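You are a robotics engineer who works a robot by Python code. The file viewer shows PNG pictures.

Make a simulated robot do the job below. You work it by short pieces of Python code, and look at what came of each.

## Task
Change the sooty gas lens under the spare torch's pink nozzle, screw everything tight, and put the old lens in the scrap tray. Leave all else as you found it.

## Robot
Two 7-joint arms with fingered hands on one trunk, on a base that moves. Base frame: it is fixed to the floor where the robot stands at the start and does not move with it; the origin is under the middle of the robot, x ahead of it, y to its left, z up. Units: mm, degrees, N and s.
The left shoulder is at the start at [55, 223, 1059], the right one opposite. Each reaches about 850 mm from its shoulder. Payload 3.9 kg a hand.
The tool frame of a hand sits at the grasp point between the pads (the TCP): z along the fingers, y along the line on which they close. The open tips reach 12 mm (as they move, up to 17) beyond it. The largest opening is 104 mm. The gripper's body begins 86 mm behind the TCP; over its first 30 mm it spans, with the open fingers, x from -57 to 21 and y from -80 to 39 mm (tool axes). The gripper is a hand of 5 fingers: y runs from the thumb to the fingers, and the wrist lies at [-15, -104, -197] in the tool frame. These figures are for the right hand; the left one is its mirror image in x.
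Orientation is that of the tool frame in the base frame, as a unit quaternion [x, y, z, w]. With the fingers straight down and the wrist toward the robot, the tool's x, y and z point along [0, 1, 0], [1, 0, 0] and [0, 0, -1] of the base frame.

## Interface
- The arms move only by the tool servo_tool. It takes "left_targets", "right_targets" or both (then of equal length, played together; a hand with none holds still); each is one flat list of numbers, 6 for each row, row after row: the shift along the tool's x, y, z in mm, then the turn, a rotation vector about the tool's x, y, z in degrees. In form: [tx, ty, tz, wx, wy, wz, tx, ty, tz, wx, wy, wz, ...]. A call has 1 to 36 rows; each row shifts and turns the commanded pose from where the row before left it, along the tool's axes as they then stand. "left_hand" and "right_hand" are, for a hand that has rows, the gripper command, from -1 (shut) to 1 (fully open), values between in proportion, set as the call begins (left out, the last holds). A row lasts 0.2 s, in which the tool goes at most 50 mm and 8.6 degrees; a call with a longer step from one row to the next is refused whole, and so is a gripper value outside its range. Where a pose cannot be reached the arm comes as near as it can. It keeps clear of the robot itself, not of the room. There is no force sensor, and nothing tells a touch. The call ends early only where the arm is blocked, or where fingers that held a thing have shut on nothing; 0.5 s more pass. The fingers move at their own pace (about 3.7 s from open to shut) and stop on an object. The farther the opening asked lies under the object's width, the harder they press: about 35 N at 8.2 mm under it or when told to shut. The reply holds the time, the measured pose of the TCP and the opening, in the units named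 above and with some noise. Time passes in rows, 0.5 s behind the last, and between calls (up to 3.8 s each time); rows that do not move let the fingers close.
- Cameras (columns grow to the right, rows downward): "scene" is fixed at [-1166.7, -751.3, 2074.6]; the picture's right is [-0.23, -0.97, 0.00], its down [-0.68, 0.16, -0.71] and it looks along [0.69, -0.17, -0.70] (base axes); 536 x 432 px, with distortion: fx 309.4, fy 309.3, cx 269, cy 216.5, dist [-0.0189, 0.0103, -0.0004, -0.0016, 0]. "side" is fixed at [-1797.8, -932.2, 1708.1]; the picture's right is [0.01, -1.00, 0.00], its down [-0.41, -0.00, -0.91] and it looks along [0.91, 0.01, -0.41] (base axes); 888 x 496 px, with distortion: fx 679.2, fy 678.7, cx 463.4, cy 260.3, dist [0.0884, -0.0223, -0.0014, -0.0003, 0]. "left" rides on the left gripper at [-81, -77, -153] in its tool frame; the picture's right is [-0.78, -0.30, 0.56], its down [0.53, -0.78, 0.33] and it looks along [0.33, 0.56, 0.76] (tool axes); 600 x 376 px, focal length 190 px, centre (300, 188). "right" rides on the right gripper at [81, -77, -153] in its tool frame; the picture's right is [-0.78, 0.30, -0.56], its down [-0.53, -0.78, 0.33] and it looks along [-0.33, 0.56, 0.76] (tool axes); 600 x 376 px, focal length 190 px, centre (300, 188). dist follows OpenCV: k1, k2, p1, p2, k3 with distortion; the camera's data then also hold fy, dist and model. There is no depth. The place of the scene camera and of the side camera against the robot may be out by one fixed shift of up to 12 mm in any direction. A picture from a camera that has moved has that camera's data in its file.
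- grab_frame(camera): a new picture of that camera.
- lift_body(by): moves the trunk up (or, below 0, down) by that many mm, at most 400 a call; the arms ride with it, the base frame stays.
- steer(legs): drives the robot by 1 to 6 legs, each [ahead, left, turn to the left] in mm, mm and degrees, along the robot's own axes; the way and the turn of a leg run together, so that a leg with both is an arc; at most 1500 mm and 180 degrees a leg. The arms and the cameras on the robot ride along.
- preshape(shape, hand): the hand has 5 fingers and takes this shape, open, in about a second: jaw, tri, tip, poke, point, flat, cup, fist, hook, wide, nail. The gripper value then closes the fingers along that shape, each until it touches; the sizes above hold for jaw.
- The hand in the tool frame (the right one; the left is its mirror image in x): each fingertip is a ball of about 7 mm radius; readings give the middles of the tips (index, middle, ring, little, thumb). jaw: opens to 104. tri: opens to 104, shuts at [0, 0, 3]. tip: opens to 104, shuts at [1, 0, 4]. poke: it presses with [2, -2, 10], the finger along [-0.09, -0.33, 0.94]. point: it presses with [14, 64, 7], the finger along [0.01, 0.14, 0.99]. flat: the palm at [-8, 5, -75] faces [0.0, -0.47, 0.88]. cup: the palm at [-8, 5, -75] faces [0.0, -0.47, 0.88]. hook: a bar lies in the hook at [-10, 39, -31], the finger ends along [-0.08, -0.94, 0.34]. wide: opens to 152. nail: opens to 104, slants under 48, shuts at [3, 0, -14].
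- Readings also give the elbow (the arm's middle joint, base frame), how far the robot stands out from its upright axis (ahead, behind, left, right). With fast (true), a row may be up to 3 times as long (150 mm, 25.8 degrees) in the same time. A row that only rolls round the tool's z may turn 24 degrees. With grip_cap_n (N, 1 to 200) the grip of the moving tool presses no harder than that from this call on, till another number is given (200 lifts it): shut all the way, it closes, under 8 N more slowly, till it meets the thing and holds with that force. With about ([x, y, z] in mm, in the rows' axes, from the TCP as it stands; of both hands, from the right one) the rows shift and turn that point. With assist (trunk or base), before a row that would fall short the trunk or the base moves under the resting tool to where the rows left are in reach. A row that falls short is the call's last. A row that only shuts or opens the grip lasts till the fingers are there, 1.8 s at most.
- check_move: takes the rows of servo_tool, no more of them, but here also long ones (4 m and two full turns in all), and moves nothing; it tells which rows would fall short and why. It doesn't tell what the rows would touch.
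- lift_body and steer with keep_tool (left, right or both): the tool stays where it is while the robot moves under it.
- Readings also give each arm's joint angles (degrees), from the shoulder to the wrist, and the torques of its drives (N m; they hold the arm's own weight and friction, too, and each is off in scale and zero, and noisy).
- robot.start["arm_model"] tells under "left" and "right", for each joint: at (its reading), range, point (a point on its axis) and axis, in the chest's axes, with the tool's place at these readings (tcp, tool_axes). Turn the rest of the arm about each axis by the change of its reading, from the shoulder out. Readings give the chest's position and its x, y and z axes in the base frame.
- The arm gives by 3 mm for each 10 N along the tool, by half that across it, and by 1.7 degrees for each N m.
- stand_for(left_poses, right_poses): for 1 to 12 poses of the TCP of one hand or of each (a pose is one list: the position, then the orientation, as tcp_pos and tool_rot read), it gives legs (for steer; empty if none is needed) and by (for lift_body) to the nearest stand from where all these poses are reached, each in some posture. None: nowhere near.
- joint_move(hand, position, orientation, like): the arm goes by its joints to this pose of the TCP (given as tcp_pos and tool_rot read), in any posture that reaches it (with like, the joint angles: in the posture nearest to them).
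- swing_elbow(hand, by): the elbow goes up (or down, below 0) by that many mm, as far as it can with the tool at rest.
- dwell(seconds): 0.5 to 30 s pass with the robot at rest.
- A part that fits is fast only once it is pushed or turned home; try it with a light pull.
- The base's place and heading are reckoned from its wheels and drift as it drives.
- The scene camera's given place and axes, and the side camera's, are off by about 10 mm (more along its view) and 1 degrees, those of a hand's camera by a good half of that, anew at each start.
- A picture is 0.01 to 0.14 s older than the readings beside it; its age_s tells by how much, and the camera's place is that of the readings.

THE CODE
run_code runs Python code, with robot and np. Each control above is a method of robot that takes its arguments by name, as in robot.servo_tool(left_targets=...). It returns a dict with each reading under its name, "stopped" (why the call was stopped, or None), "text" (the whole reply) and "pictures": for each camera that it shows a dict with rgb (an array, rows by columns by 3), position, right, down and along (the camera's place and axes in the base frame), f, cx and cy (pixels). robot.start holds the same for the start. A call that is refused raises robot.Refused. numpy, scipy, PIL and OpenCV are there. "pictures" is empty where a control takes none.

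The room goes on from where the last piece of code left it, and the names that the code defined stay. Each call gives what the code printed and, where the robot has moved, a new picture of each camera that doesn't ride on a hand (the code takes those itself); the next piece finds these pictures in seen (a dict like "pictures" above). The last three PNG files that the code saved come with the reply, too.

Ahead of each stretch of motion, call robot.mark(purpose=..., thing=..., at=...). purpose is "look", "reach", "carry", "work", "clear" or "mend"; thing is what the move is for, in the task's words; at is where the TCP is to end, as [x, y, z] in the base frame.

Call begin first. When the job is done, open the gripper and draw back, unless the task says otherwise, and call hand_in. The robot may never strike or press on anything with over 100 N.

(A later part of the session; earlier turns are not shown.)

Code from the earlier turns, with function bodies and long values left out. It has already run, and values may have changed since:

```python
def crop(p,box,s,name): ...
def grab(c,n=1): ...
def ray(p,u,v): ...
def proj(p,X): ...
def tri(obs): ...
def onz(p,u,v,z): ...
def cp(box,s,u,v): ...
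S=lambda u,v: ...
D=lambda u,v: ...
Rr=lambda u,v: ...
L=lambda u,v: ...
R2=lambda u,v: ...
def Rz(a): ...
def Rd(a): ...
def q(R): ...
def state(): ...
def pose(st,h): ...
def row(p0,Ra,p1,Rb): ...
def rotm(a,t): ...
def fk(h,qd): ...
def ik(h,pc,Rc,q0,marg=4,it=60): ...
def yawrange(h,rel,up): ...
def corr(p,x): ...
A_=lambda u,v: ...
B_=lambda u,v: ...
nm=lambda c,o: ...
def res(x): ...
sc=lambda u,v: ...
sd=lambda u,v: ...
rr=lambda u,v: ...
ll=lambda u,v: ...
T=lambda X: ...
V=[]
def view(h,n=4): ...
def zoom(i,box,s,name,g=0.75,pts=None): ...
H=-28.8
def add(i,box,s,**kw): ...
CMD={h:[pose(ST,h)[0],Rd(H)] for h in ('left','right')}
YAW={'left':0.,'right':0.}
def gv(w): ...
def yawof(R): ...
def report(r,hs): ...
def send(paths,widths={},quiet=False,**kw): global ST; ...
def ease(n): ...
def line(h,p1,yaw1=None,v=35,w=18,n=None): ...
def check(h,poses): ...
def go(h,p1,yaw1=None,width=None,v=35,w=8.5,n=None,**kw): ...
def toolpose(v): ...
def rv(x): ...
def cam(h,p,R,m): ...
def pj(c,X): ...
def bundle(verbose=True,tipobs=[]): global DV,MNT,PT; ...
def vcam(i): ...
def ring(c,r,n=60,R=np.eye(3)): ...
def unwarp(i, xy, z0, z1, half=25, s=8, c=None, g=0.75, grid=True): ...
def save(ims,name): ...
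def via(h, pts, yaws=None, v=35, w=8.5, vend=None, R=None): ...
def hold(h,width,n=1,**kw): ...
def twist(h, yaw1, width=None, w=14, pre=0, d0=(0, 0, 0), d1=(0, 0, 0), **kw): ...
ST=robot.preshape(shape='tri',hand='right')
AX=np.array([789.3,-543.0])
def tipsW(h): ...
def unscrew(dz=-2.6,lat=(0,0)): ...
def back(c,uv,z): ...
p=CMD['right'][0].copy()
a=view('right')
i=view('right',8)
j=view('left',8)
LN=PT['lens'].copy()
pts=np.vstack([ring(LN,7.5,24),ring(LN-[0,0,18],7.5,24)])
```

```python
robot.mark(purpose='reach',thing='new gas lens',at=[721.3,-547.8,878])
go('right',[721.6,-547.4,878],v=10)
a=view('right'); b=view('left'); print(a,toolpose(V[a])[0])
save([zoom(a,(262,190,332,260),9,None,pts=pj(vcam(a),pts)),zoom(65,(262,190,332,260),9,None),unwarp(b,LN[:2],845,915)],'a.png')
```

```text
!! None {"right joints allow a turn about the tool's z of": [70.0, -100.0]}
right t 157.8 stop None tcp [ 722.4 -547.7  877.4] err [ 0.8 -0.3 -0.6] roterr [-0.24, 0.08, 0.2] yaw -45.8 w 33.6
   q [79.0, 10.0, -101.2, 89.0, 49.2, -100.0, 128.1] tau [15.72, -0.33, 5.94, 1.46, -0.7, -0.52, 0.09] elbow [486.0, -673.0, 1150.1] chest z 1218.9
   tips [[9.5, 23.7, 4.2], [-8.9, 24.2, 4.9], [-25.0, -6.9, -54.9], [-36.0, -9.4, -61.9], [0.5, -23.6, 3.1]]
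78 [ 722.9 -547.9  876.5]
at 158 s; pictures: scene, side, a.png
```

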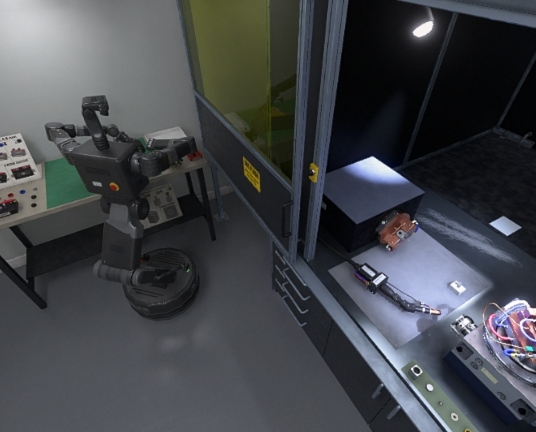

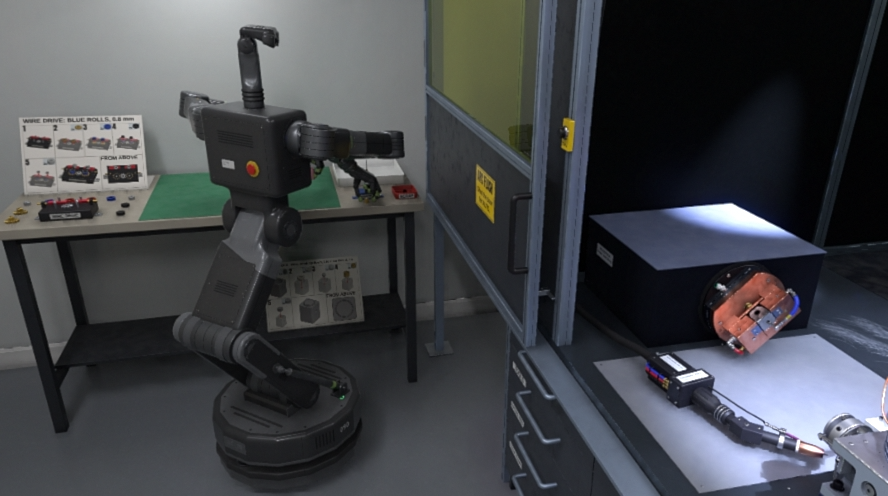

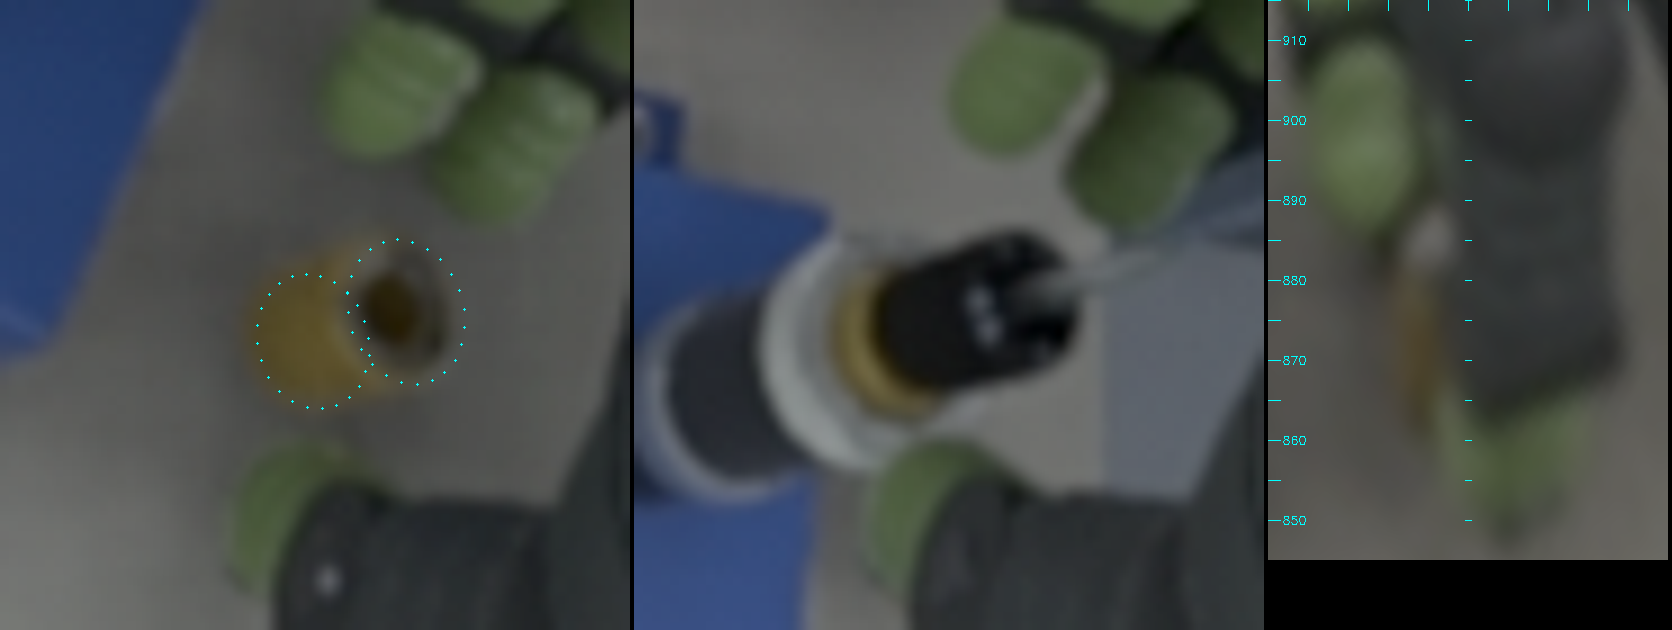

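```python
hold('right',0,2,grip_cap_n=12)
a=view('right')
robot.mark(purpose='carry',thing='new gas lens',at=[789.3,-543,1040])
send({'right':via('right',[[721.6,-547.4,895],[717,-548,950]],[-46,-40],v=[9,25])}); YAW['right']=-40
i=view('right',8); j=view('left',8); print(a,i,toolpose(V[i])[0])
save([zoom(a,(262,190,332,260),8,None),zoom(i,(262,190,332,260),8,None),zoom(71,(262,190,332,260),8,None)],'a.png')
save([unwarp(j,toolpose(V[i])[0][:2],915,985)],'b.png')
```

```text
!! None {"right joints allow a turn about the tool's z of": [70.0, -100.0]}
right t 159.8 stop None tcp [ 722.3 -547.7  877.5] err [ 0.7 -0.3 -0.5] roterr [-0.24, 0.08, 0.2] yaw -45.8 w 6.8
   q [79.0, 10.0, -101.1, 89.0, 49.2, -100.0, 128.1] tau [15.99, -0.71, 6.04, 1.27, -0.69, -0.54, 0.08] elbow [486.0, -673.0, 1150.1] chest z 1218.9
   tips [[8.7, 9.6, 3.8], [-8.9, 10.8, 4.3], [-25.0, -6.8, -61.8], [-35.9, -7.5, -68.1], [-0.3, -11.9, 2.5]]
!! None {"right joints allow a turn about the tool's z of": [70.0, -260.0]}
right t 161.5 stop None tcp [ 716.1 -548.7  949.2] err [-0.9 -0.7 -0.8] roterr [-0.27, 0.18, 0.12] yaw -39.9 w 6.8
   q [86.7, 13.5, -97.6, 97.5, 54.1, -103.3, 123.1] tau [16.28, 0.68, 6.39, 0.46, -0.74, -0.39, 0.04] elbow [481.1, -692.3, 1192.2] chest z 1216.0
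   tips [[8.7, 9.6, 3.8], [-8.9, 10.8, 4.3], [-24.4, -4.0, -66.2], [-36.2, -5.4, -70.0], [-0.3, -11.9, 2.5]]
80 81 [ 716.6 -548.8  949.6]
at 162 s; pictures: scene, side, a.png, b.png
```

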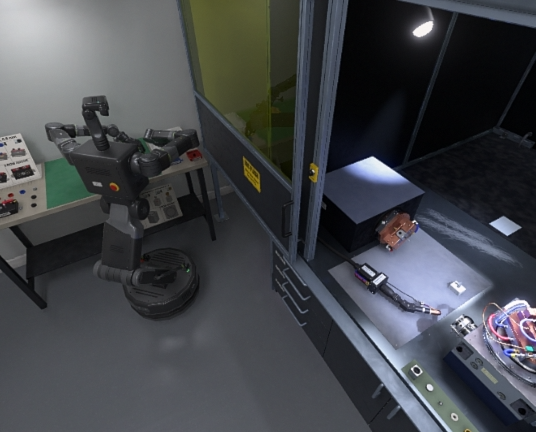

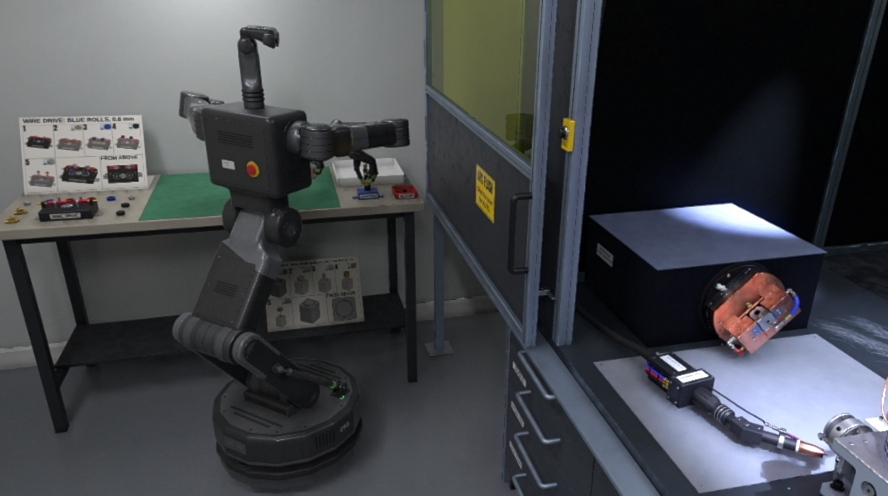

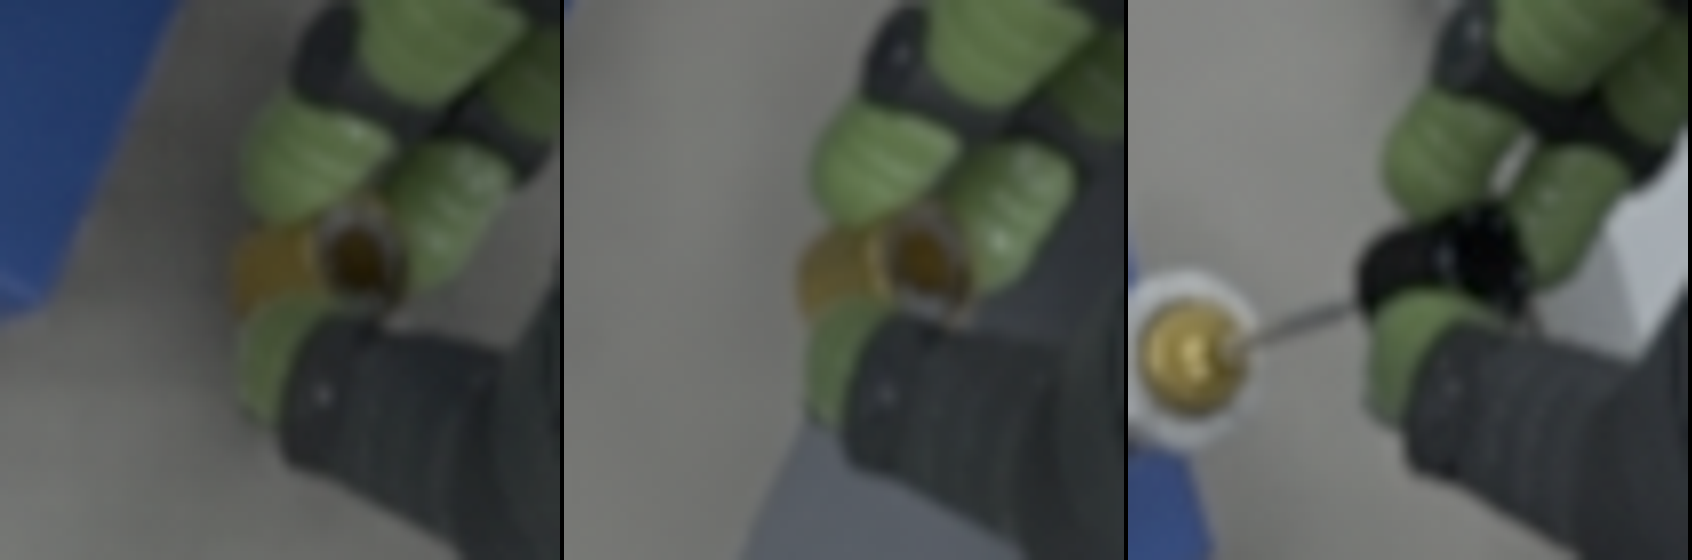

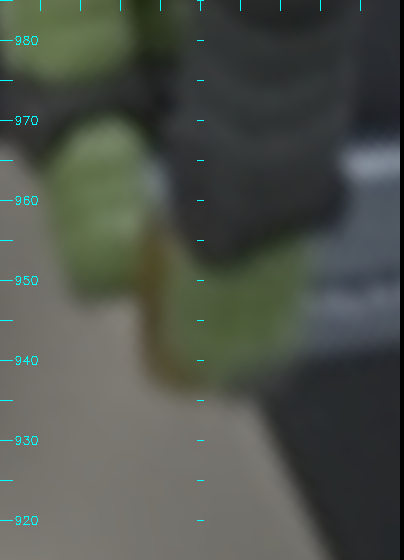

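```python
send({'right':via('right',[[717,-548,1030],[740,-546,1056],[780,-543.5,1056],[789.6,-543.3,1041]],[10,40,72,90],v=25)}); YAW['right']=90
i=view('right',8); j=view('left',8); print(i,toolpose(V[i])[0],toolpose(V[71])[0])
save([zoom(i_,(250,195,325,260),10,None) for i_ in (71,i)],'a.png')
save([unwarp(j_,AX,960,1060,g=.6) for j_ in (72,j)]+[unwarp(j_,AX,960,1060,g=.6) for j_ in (71,i)],'b.png')
```

```text
!! None {"right joints allow a turn about the tool's z of": [190.0, -40.0]}
right t 165.5 stop None tcp [ 789.7 -544.  1039. ] err [ 0.1 -0.7 -2. ] roterr [0.36, 0.03, 0.09] yaw 90.1 w 7.8
   q [87.5, 18.9, -80.1, 66.0, 110.0, -70.1, -46.8] tau [18.25, 0.8, 6.62, 1.38, 0.36, 0.55, 0.12] elbow [459.9, -716.8, 1204.2] chest z 1219.2
   tips [[8.7, 9.6, 3.8], [-8.9, 10.8, 4.3], [-24.4, -4.0, -66.2], [-36.2, -5.4, -70.0], [-0.2, -10.8, 2.8]]
83 [ 789.7 -543.5 1038.9] [ 789.  -543.1 1040.8]
at 166 s; pictures: scene, side, a.png, b.png
```

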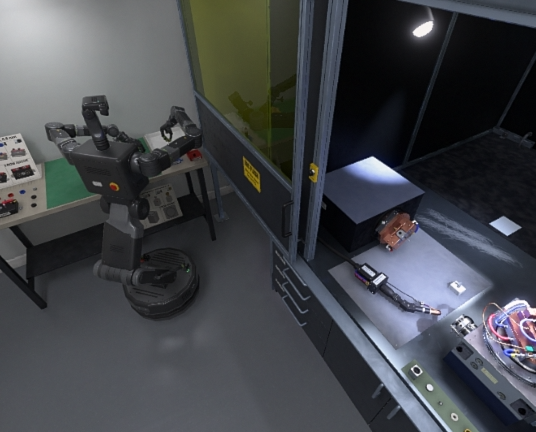

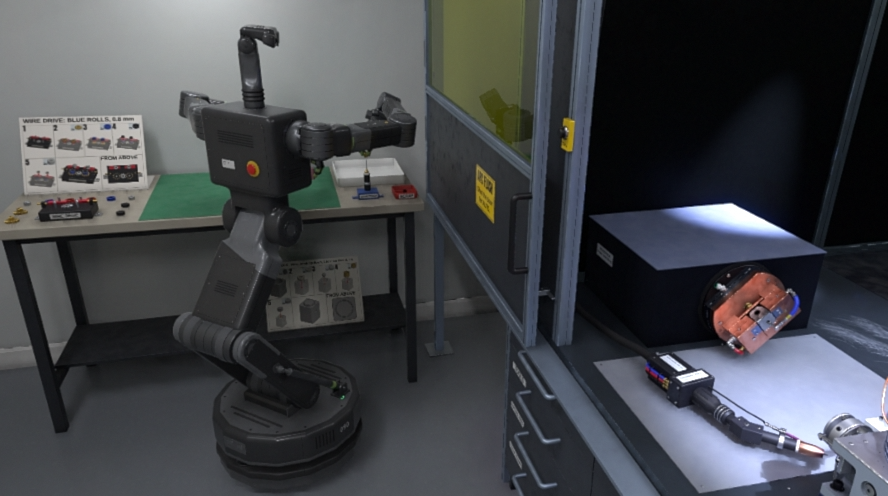

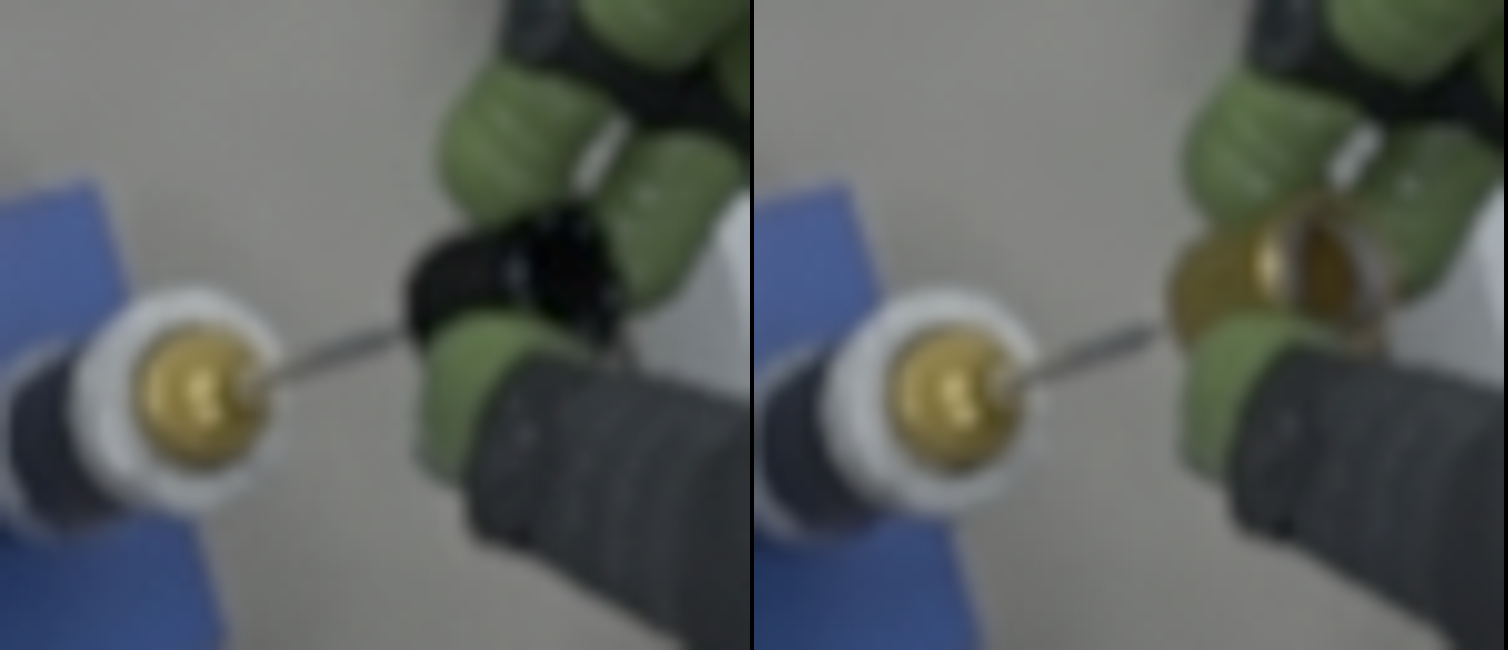

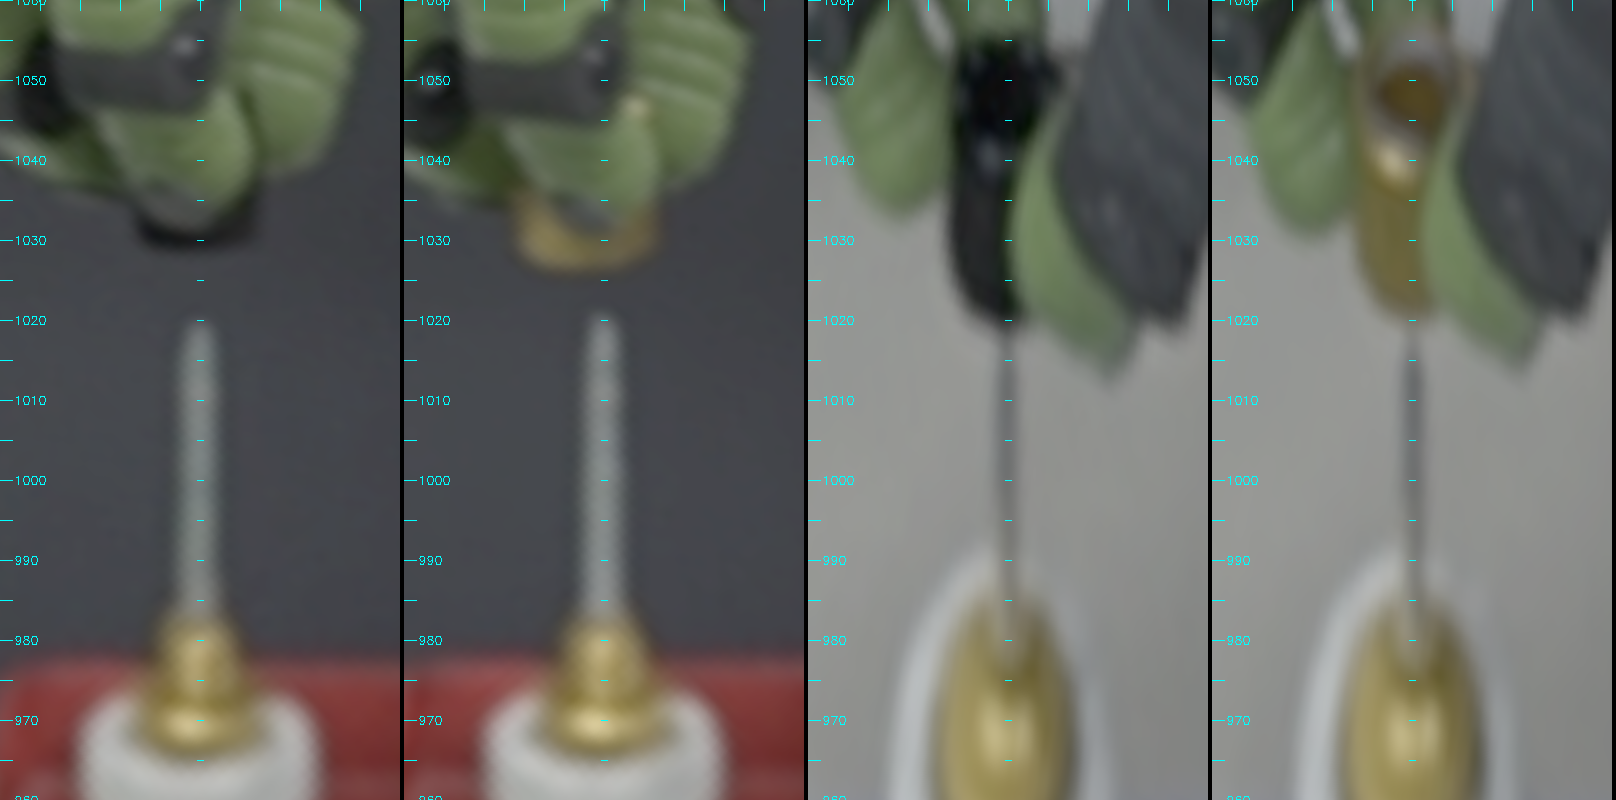

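```python
robot.mark(purpose='carry',thing='new gas lens',at=[788,-543.5,997])
p=CMD['right'][0]+[-1.7,-0.2,0]
send({'right':via('right',[p+[0,0,-2],p+[0,0,-16],p+[0.1,-0.3,-43]],[90,93,120],v=[1.5,5,8])}); YAW['right']=120
i=view('right',8); j=view('left',8); print(i,toolpose(V[i])[0])
save([zoom(i_,(250,195,325,260),10,None) for i_ in (83,i)],'a.png')
save([unwarp(j_,AX,950,1030,g=.6) for j_ in (70,j)]+[unwarp(j_,AX,950,1030,g=.6) for j_ in (69,i)],'b.png')
```

```text
!! None {"right joints allow a turn about the tool's z of": [220.0, -10.0]}
right t 167.9 stop None tcp [ 789.2 -543.3  998.3] err [1.2 0.5 0.3] roterr [-0.12, 0.11, 0.18] yaw 120.2 w 7.7
   q [84.1, 6.3, -77.4, 41.9, 113.5, -89.7, -84.7] tau [19.56, 0.6, 4.59, 2.0, 0.59, -0.04, 0.12] elbow [505.6, -657.8, 1186.4] chest z 1219.3
   tips [[8.7, 9.6, 3.8], [-8.9, 10.8, 4.3], [-24.4, -4.0, -66.2], [-36.2, -5.4, -70.0], [-0.2, -10.8, 2.8]]
85 [ 789.  -543.2  997.2]
at 168 s; pictures: scene, side, a.png, b.png
```

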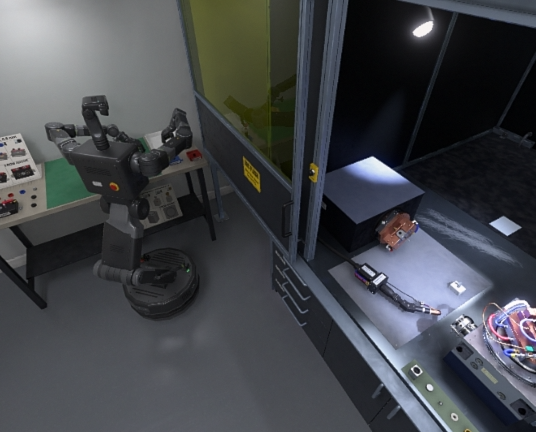

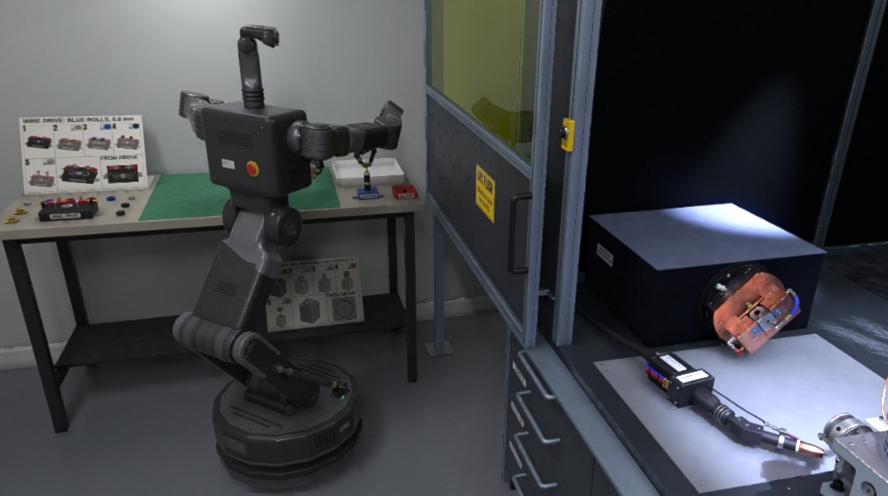

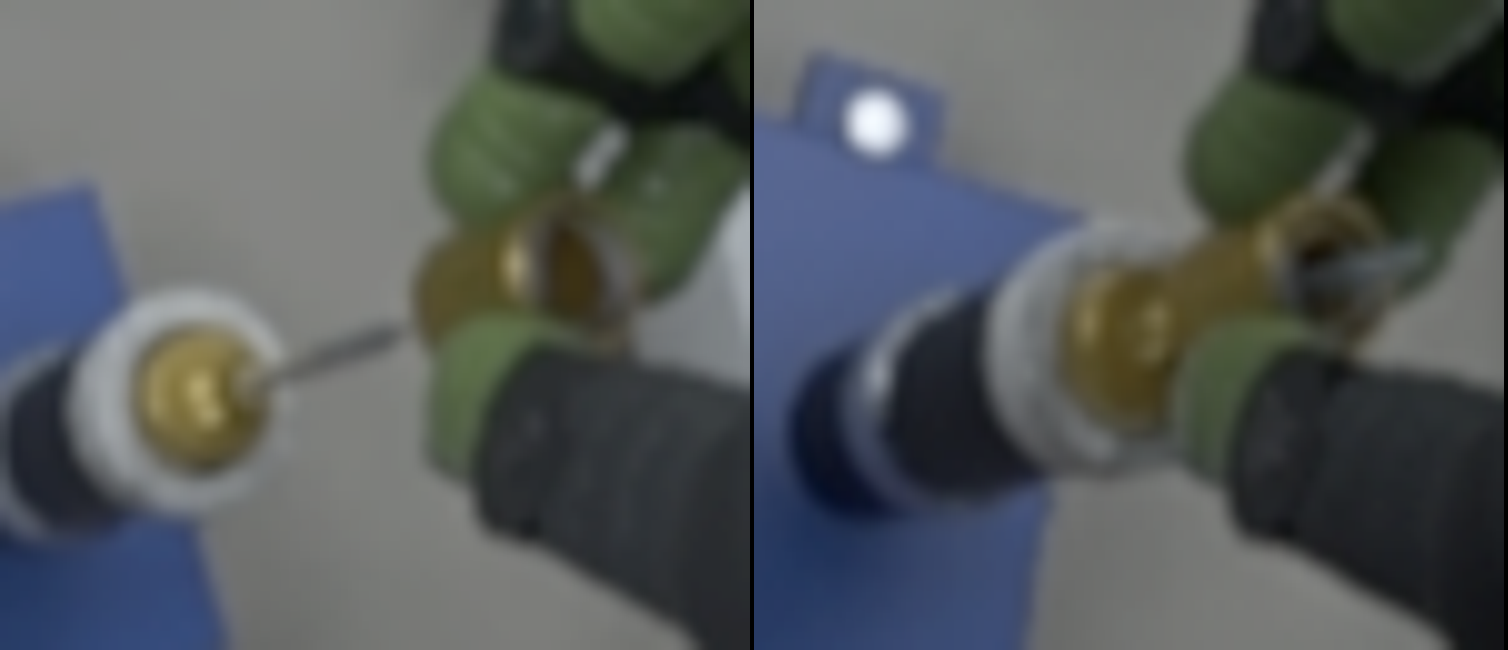

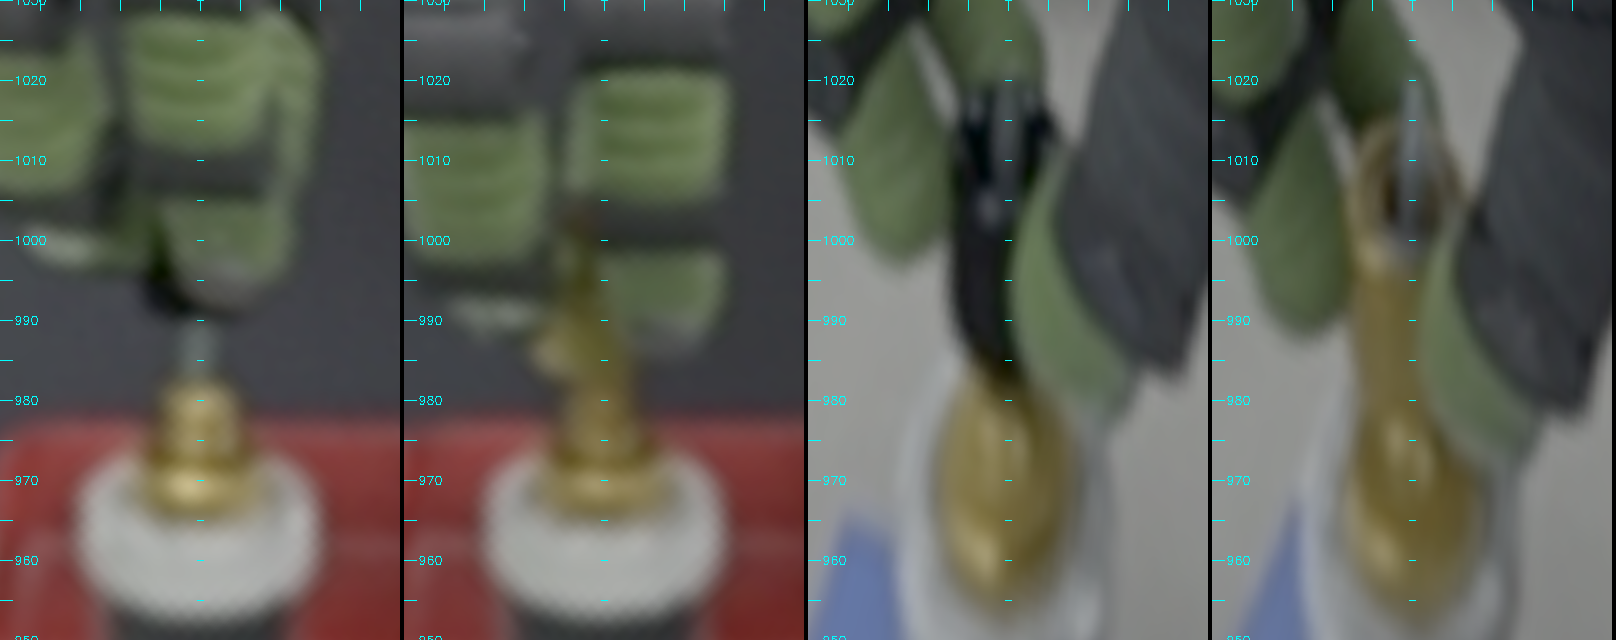

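```python
robot.mark(purpose='work',thing='new gas lens',at=[788,-543.5,987.5])
p=CMD['right'][0]+[-0.5,-0.2,0]
send({'right':via('right',[p+[0,0,-1.5],p+[0,0,-10]],v=[1.5,3])})
i=view('right',8); j=view('left',8); print(i,toolpose(V[i])[0],CMD['right'][0])
save([zoom(i_,(250,195,325,260),10,None) for i_ in (85,i)],'a.png')
save([unwarp(j_,AX,950,1030,g=.6) for j_ in (64,j)]+[unwarp(j_,AX,950,1030,g=.6) for j_ in (63,i)],'b.png')
```

```text
!! None {"right joints allow a turn about the tool's z of": [220.0, -10.0]}
right t 169.3 stop None tcp [ 787.4 -544.9  986.1] err [-0.1 -0.9 -1.9] roterr [-0.11, -0.0, 0.06] yaw 120.1 w 7.8
   q [83.2, 6.6, -77.4, 42.2, 113.0, -89.0, -85.0] tau [18.74, 1.05, 4.57, 1.98, 0.49, -0.56, 0.19] elbow [500.6, -659.2, 1181.3] chest z 1219.7
   tips [[8.9, 9.1, 2.4], [-8.9, 10.8, 4.3], [-24.4, -4.0, -66.2], [-36.2, -5.4, -70.0], [-0.1, -11.5, 3.2]]
87 [ 788.2 -544.1  986.7] [ 787.5 -544.   988. ]
at 169 s; pictures: scene, side, a.png, b.png
```

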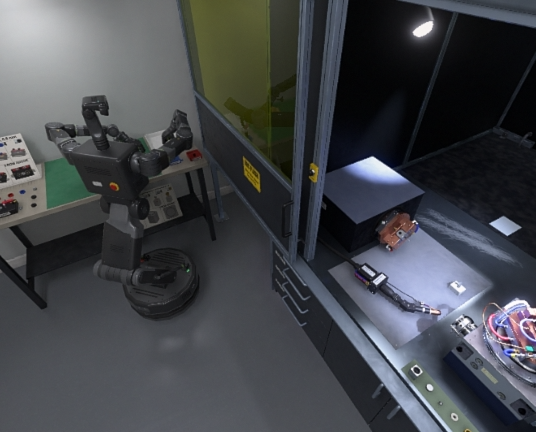

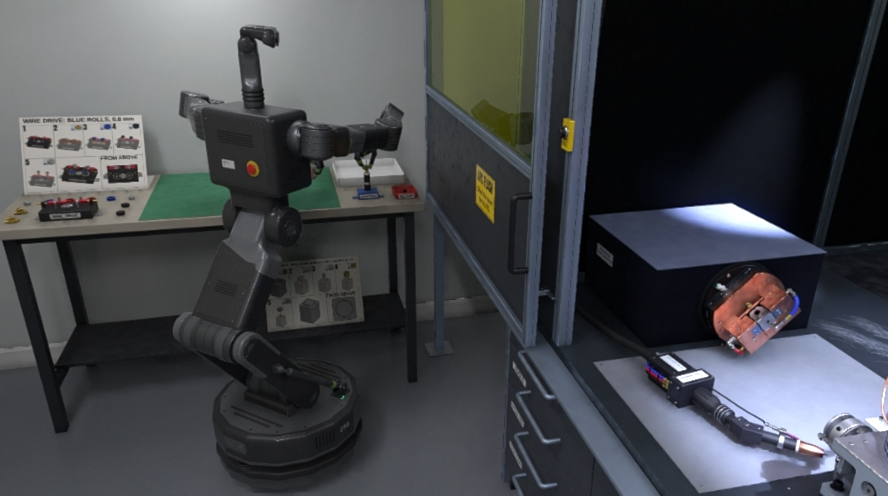

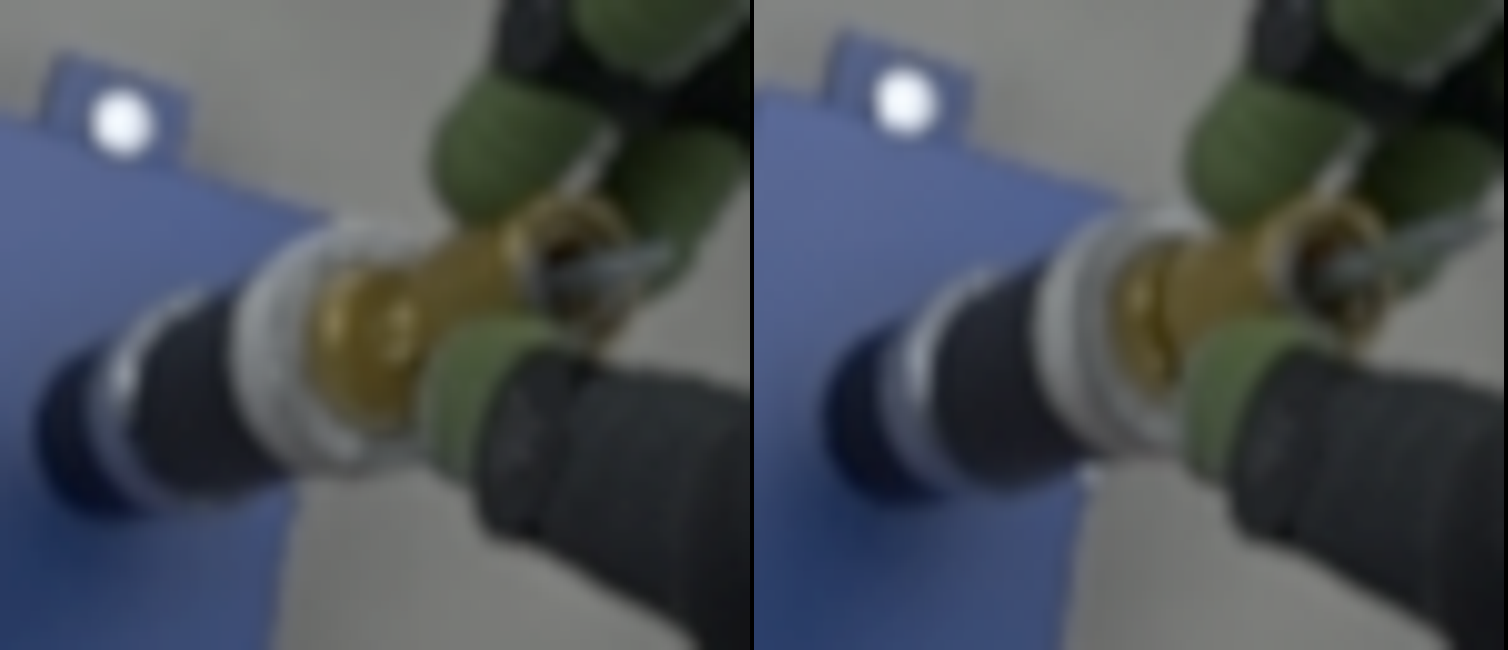

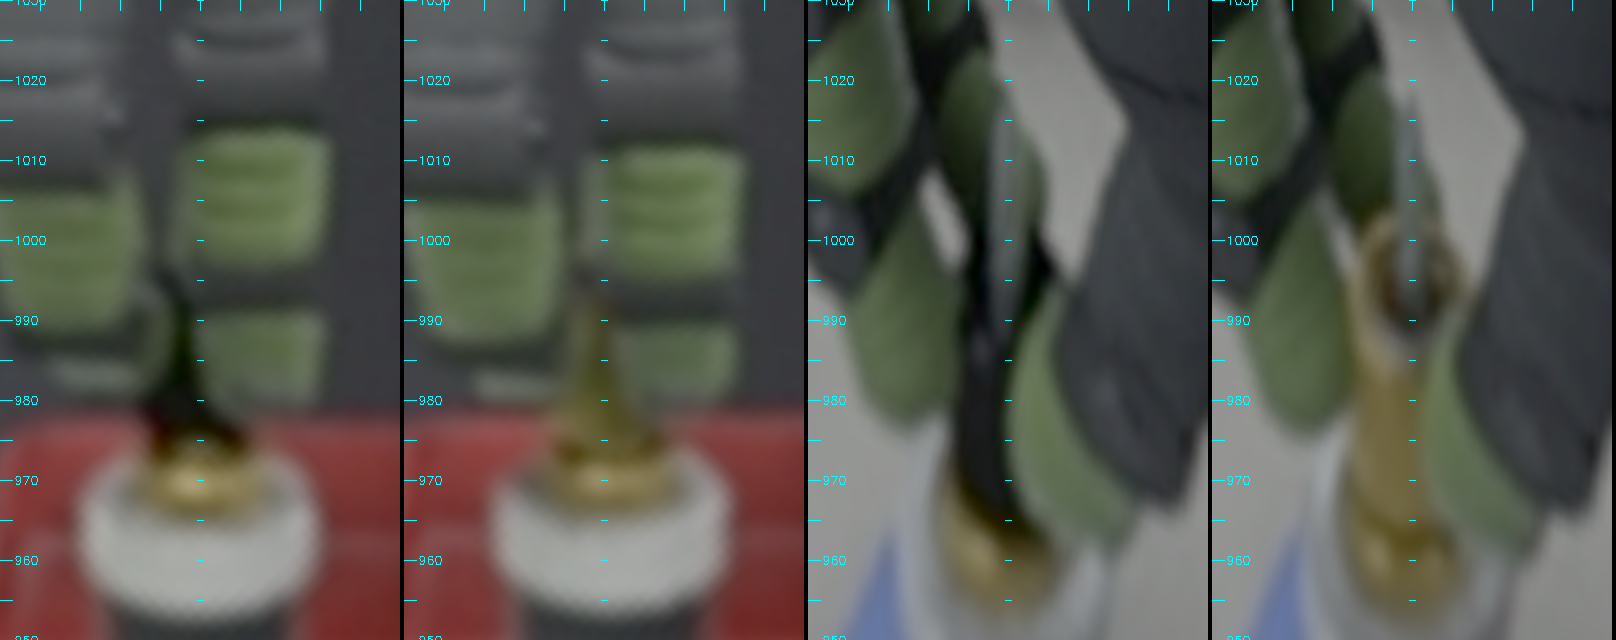

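```python
p0=CMD['right'][0].copy(); c=np.array([788.8,-543.0]); off=np.r_[p0[:2]-c,0]
path=[]
for s in ease(24):
    path.append((np.r_[c,p0[2]-0.6*min(1,s*8)-0.5*s]+(1-0.6*s)*(Rz(-185*s)@off),Rd(H+120-185*s)))
send({'right':path}); YAW['right']=-65
i=view('right',8); j=view('left',8); print(i,toolpose(V[i])[0],CMD['right'][0])
save([zoom(i_,(250,195,325,260),10,None) for i_ in (87,i)],'a.png')
save([unwarp(j_,AX,950,1030,g=.6) for j_ in (37,j)]+[unwarp(j_,AX,950,1030,g=.6) for j_ in (44,i)],'b.png')
```

```text
!! None {"right joints allow a turn about the tool's z of": [40.0, -200.0]}
right t 174.4 stop None tcp [ 790.2 -541.7  986.7] err [ 0.8  0.9 -0.2] roterr [0.0, 0.0, 0.02] yaw -65.0 w 8.5
   q [87.9, -3.4, -92.1, 63.4, 59.5, -111.0, 127.2] tau [16.67, 1.54, 4.4, -0.43, -0.71, -1.58, 0.06] elbow [526.9, -609.0, 1201.3] chest z 1217.5
   tips [[8.9, 9.1, 2.4], [-8.8, 9.6, 3.2], [-24.4, -4.0, -66.2], [-36.2, -5.4, -70.0], [0.2, -12.0, 3.4]]
89 [ 790.4 -542.1  986.3] [ 789.4 -542.6  986.9]
at 174 s; pictures: scene, side, a.png, b.png
```

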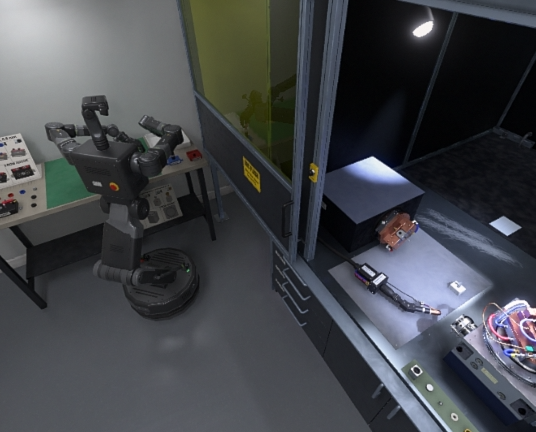

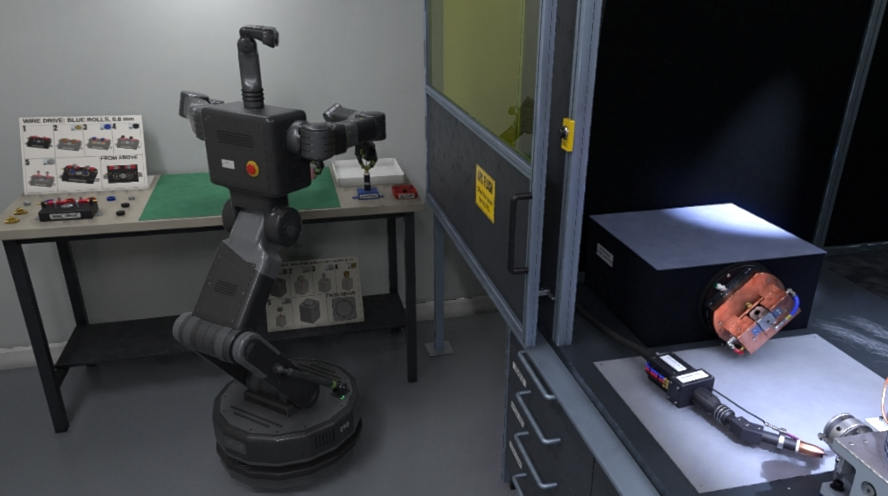

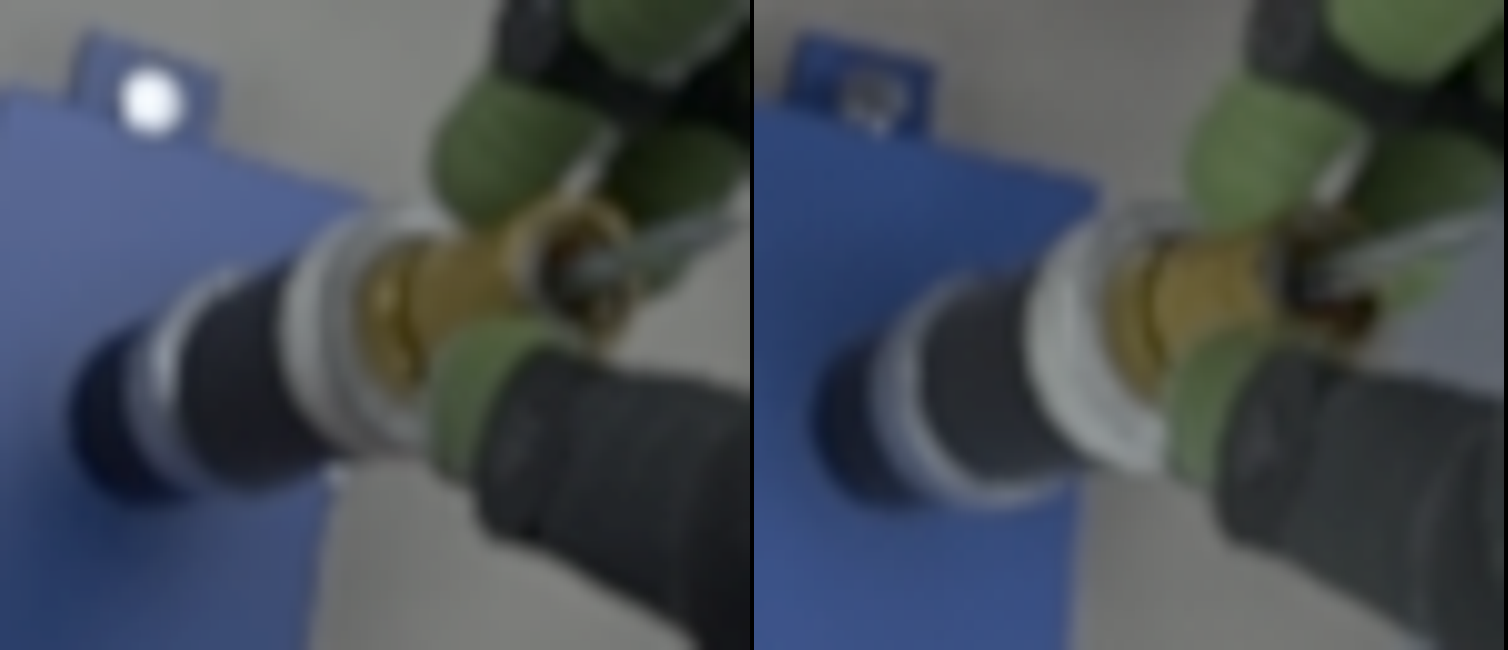

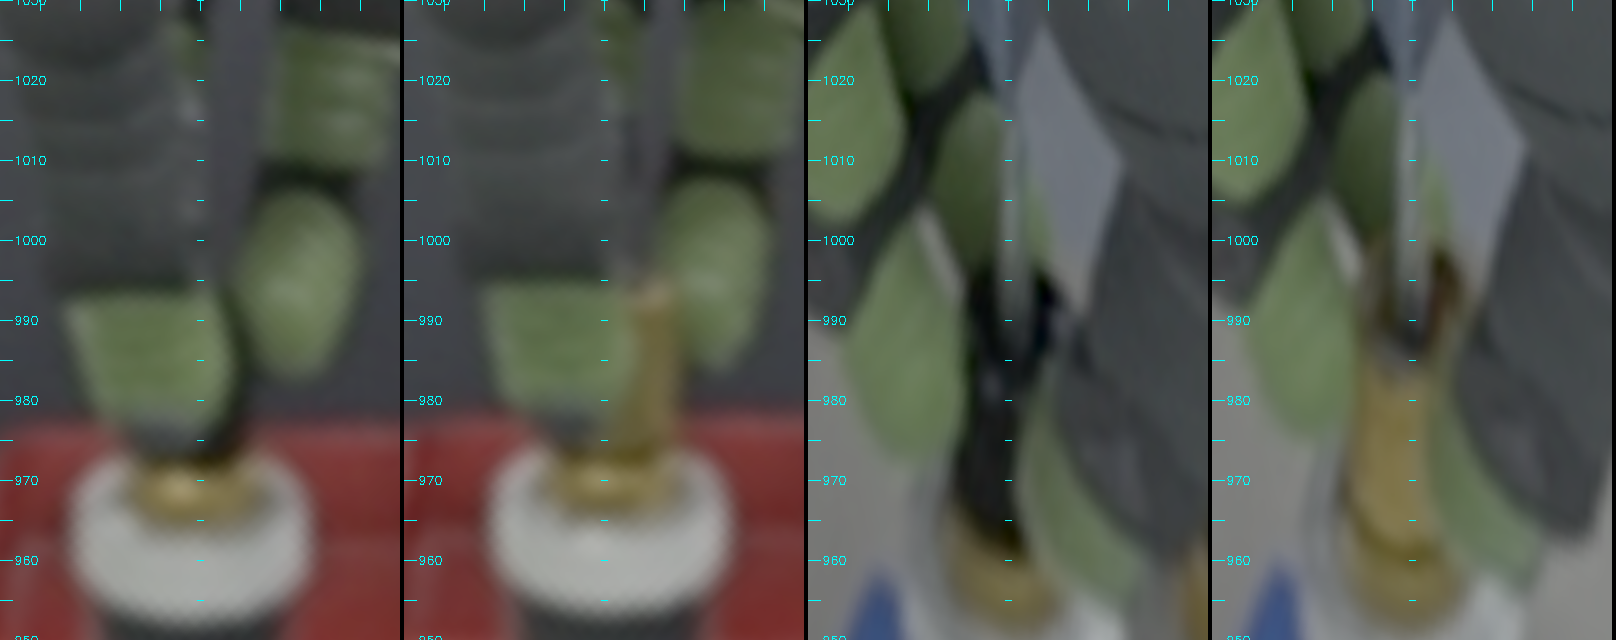

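```python
def screw(h,y0,y1,wopen,dz0=0,dz1=-0.4,lat=(0,0),w=15,**kw):
    twist(h,y0,width=wopen,w=20,pre=1,d0=(*lat,dz0),quiet=True)
    o='left' if h=='right' else 'right'
    a=view(h,6); b=view(o,6)
    twist(h,y1,width=0,w=w,pre=1,d0=(0,0,dz1),**kw)
    i=view(h,6); j=view(o,6); print(a,toolpose(V[a])[0],i,toolpose(V[i])[0])
    return a,b,i,j
s1=screw('right',120,-65,31,lat=(0.3,0))
s2=screw('right',120,-65,31) if abs(ST['right_fingertips'][4][0])<3 else s1
save([zoom(i_,(272,200,332,250),7,None) for i_ in (40,s1[0],s2[0],s2[2])],'a.png')
save([unwarp(j_,AX,950,1030,g=.6,half=20) for j_ in (40,s1[0],s2[0],s1[3],s2[3])],'b.png')
```

```text
!! None {"right joints allow a turn about the tool's z of": [220.0, -10.0]}
!! None {"right joints allow a turn about the tool's z of": [40.0, -200.0]}
right t 183.4 stop None tcp [ 790.  -543.2  987.4] err [ 0.3 -0.6  0.9] roterr [0.0, 0.0, 0.02] yaw -65.0 w 8.1
   q [91.4, -3.8, -97.5, 63.2, 65.7, -107.7, 129.0] tau [17.76, -0.48, 5.09, 0.12, -0.16, -0.88, -0.04] elbow [529.1, -609.2, 1220.7] chest z 1217.4
   tips [[8.5, 9.5, 3.9], [-8.5, 8.9, 3.8], [-24.8, -3.4, -66.4], [-37.4, -6.3, -71.0], [-0.1, -13.1, 3.1]]
91 [ 787.5 -542.5  986.8] 93 [ 790.4 -543.2  986.5]
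!! None {"right joints allow a turn about the tool's z of": [220.0, -10.0]}
!! None {"right joints allow a turn about the tool's z of": [40.0, -200.0]}
right t 192.2 stop None tcp [ 789.1 -543.8  985.8] err [-0.6 -1.2 -0.3] roterr [-0.0, -0.11, -0.33] yaw -65.3 w 9.3
   q [91.6, -3.8, -98.2, 63.1, 66.5, -107.4, 129.3] tau [16.23, 0.45, 4.67, -0.19, -0.23, -1.21, 0.0] elbow [529.3, -605.8, 1221.7] chest z 1218.0
   tips [[9.7, 10.1, 4.0], [-8.7, 9.5, 4.9], [-24.9, -5.2, -65.6], [-37.0, -6.4, -69.9], [0.2, -12.9, 2.1]]
95 [ 789.5 -542.1  986.5] 97 [ 789.5 -543.9  985.7]
at 192 s; pictures: scene, side, a.png, b.png
```

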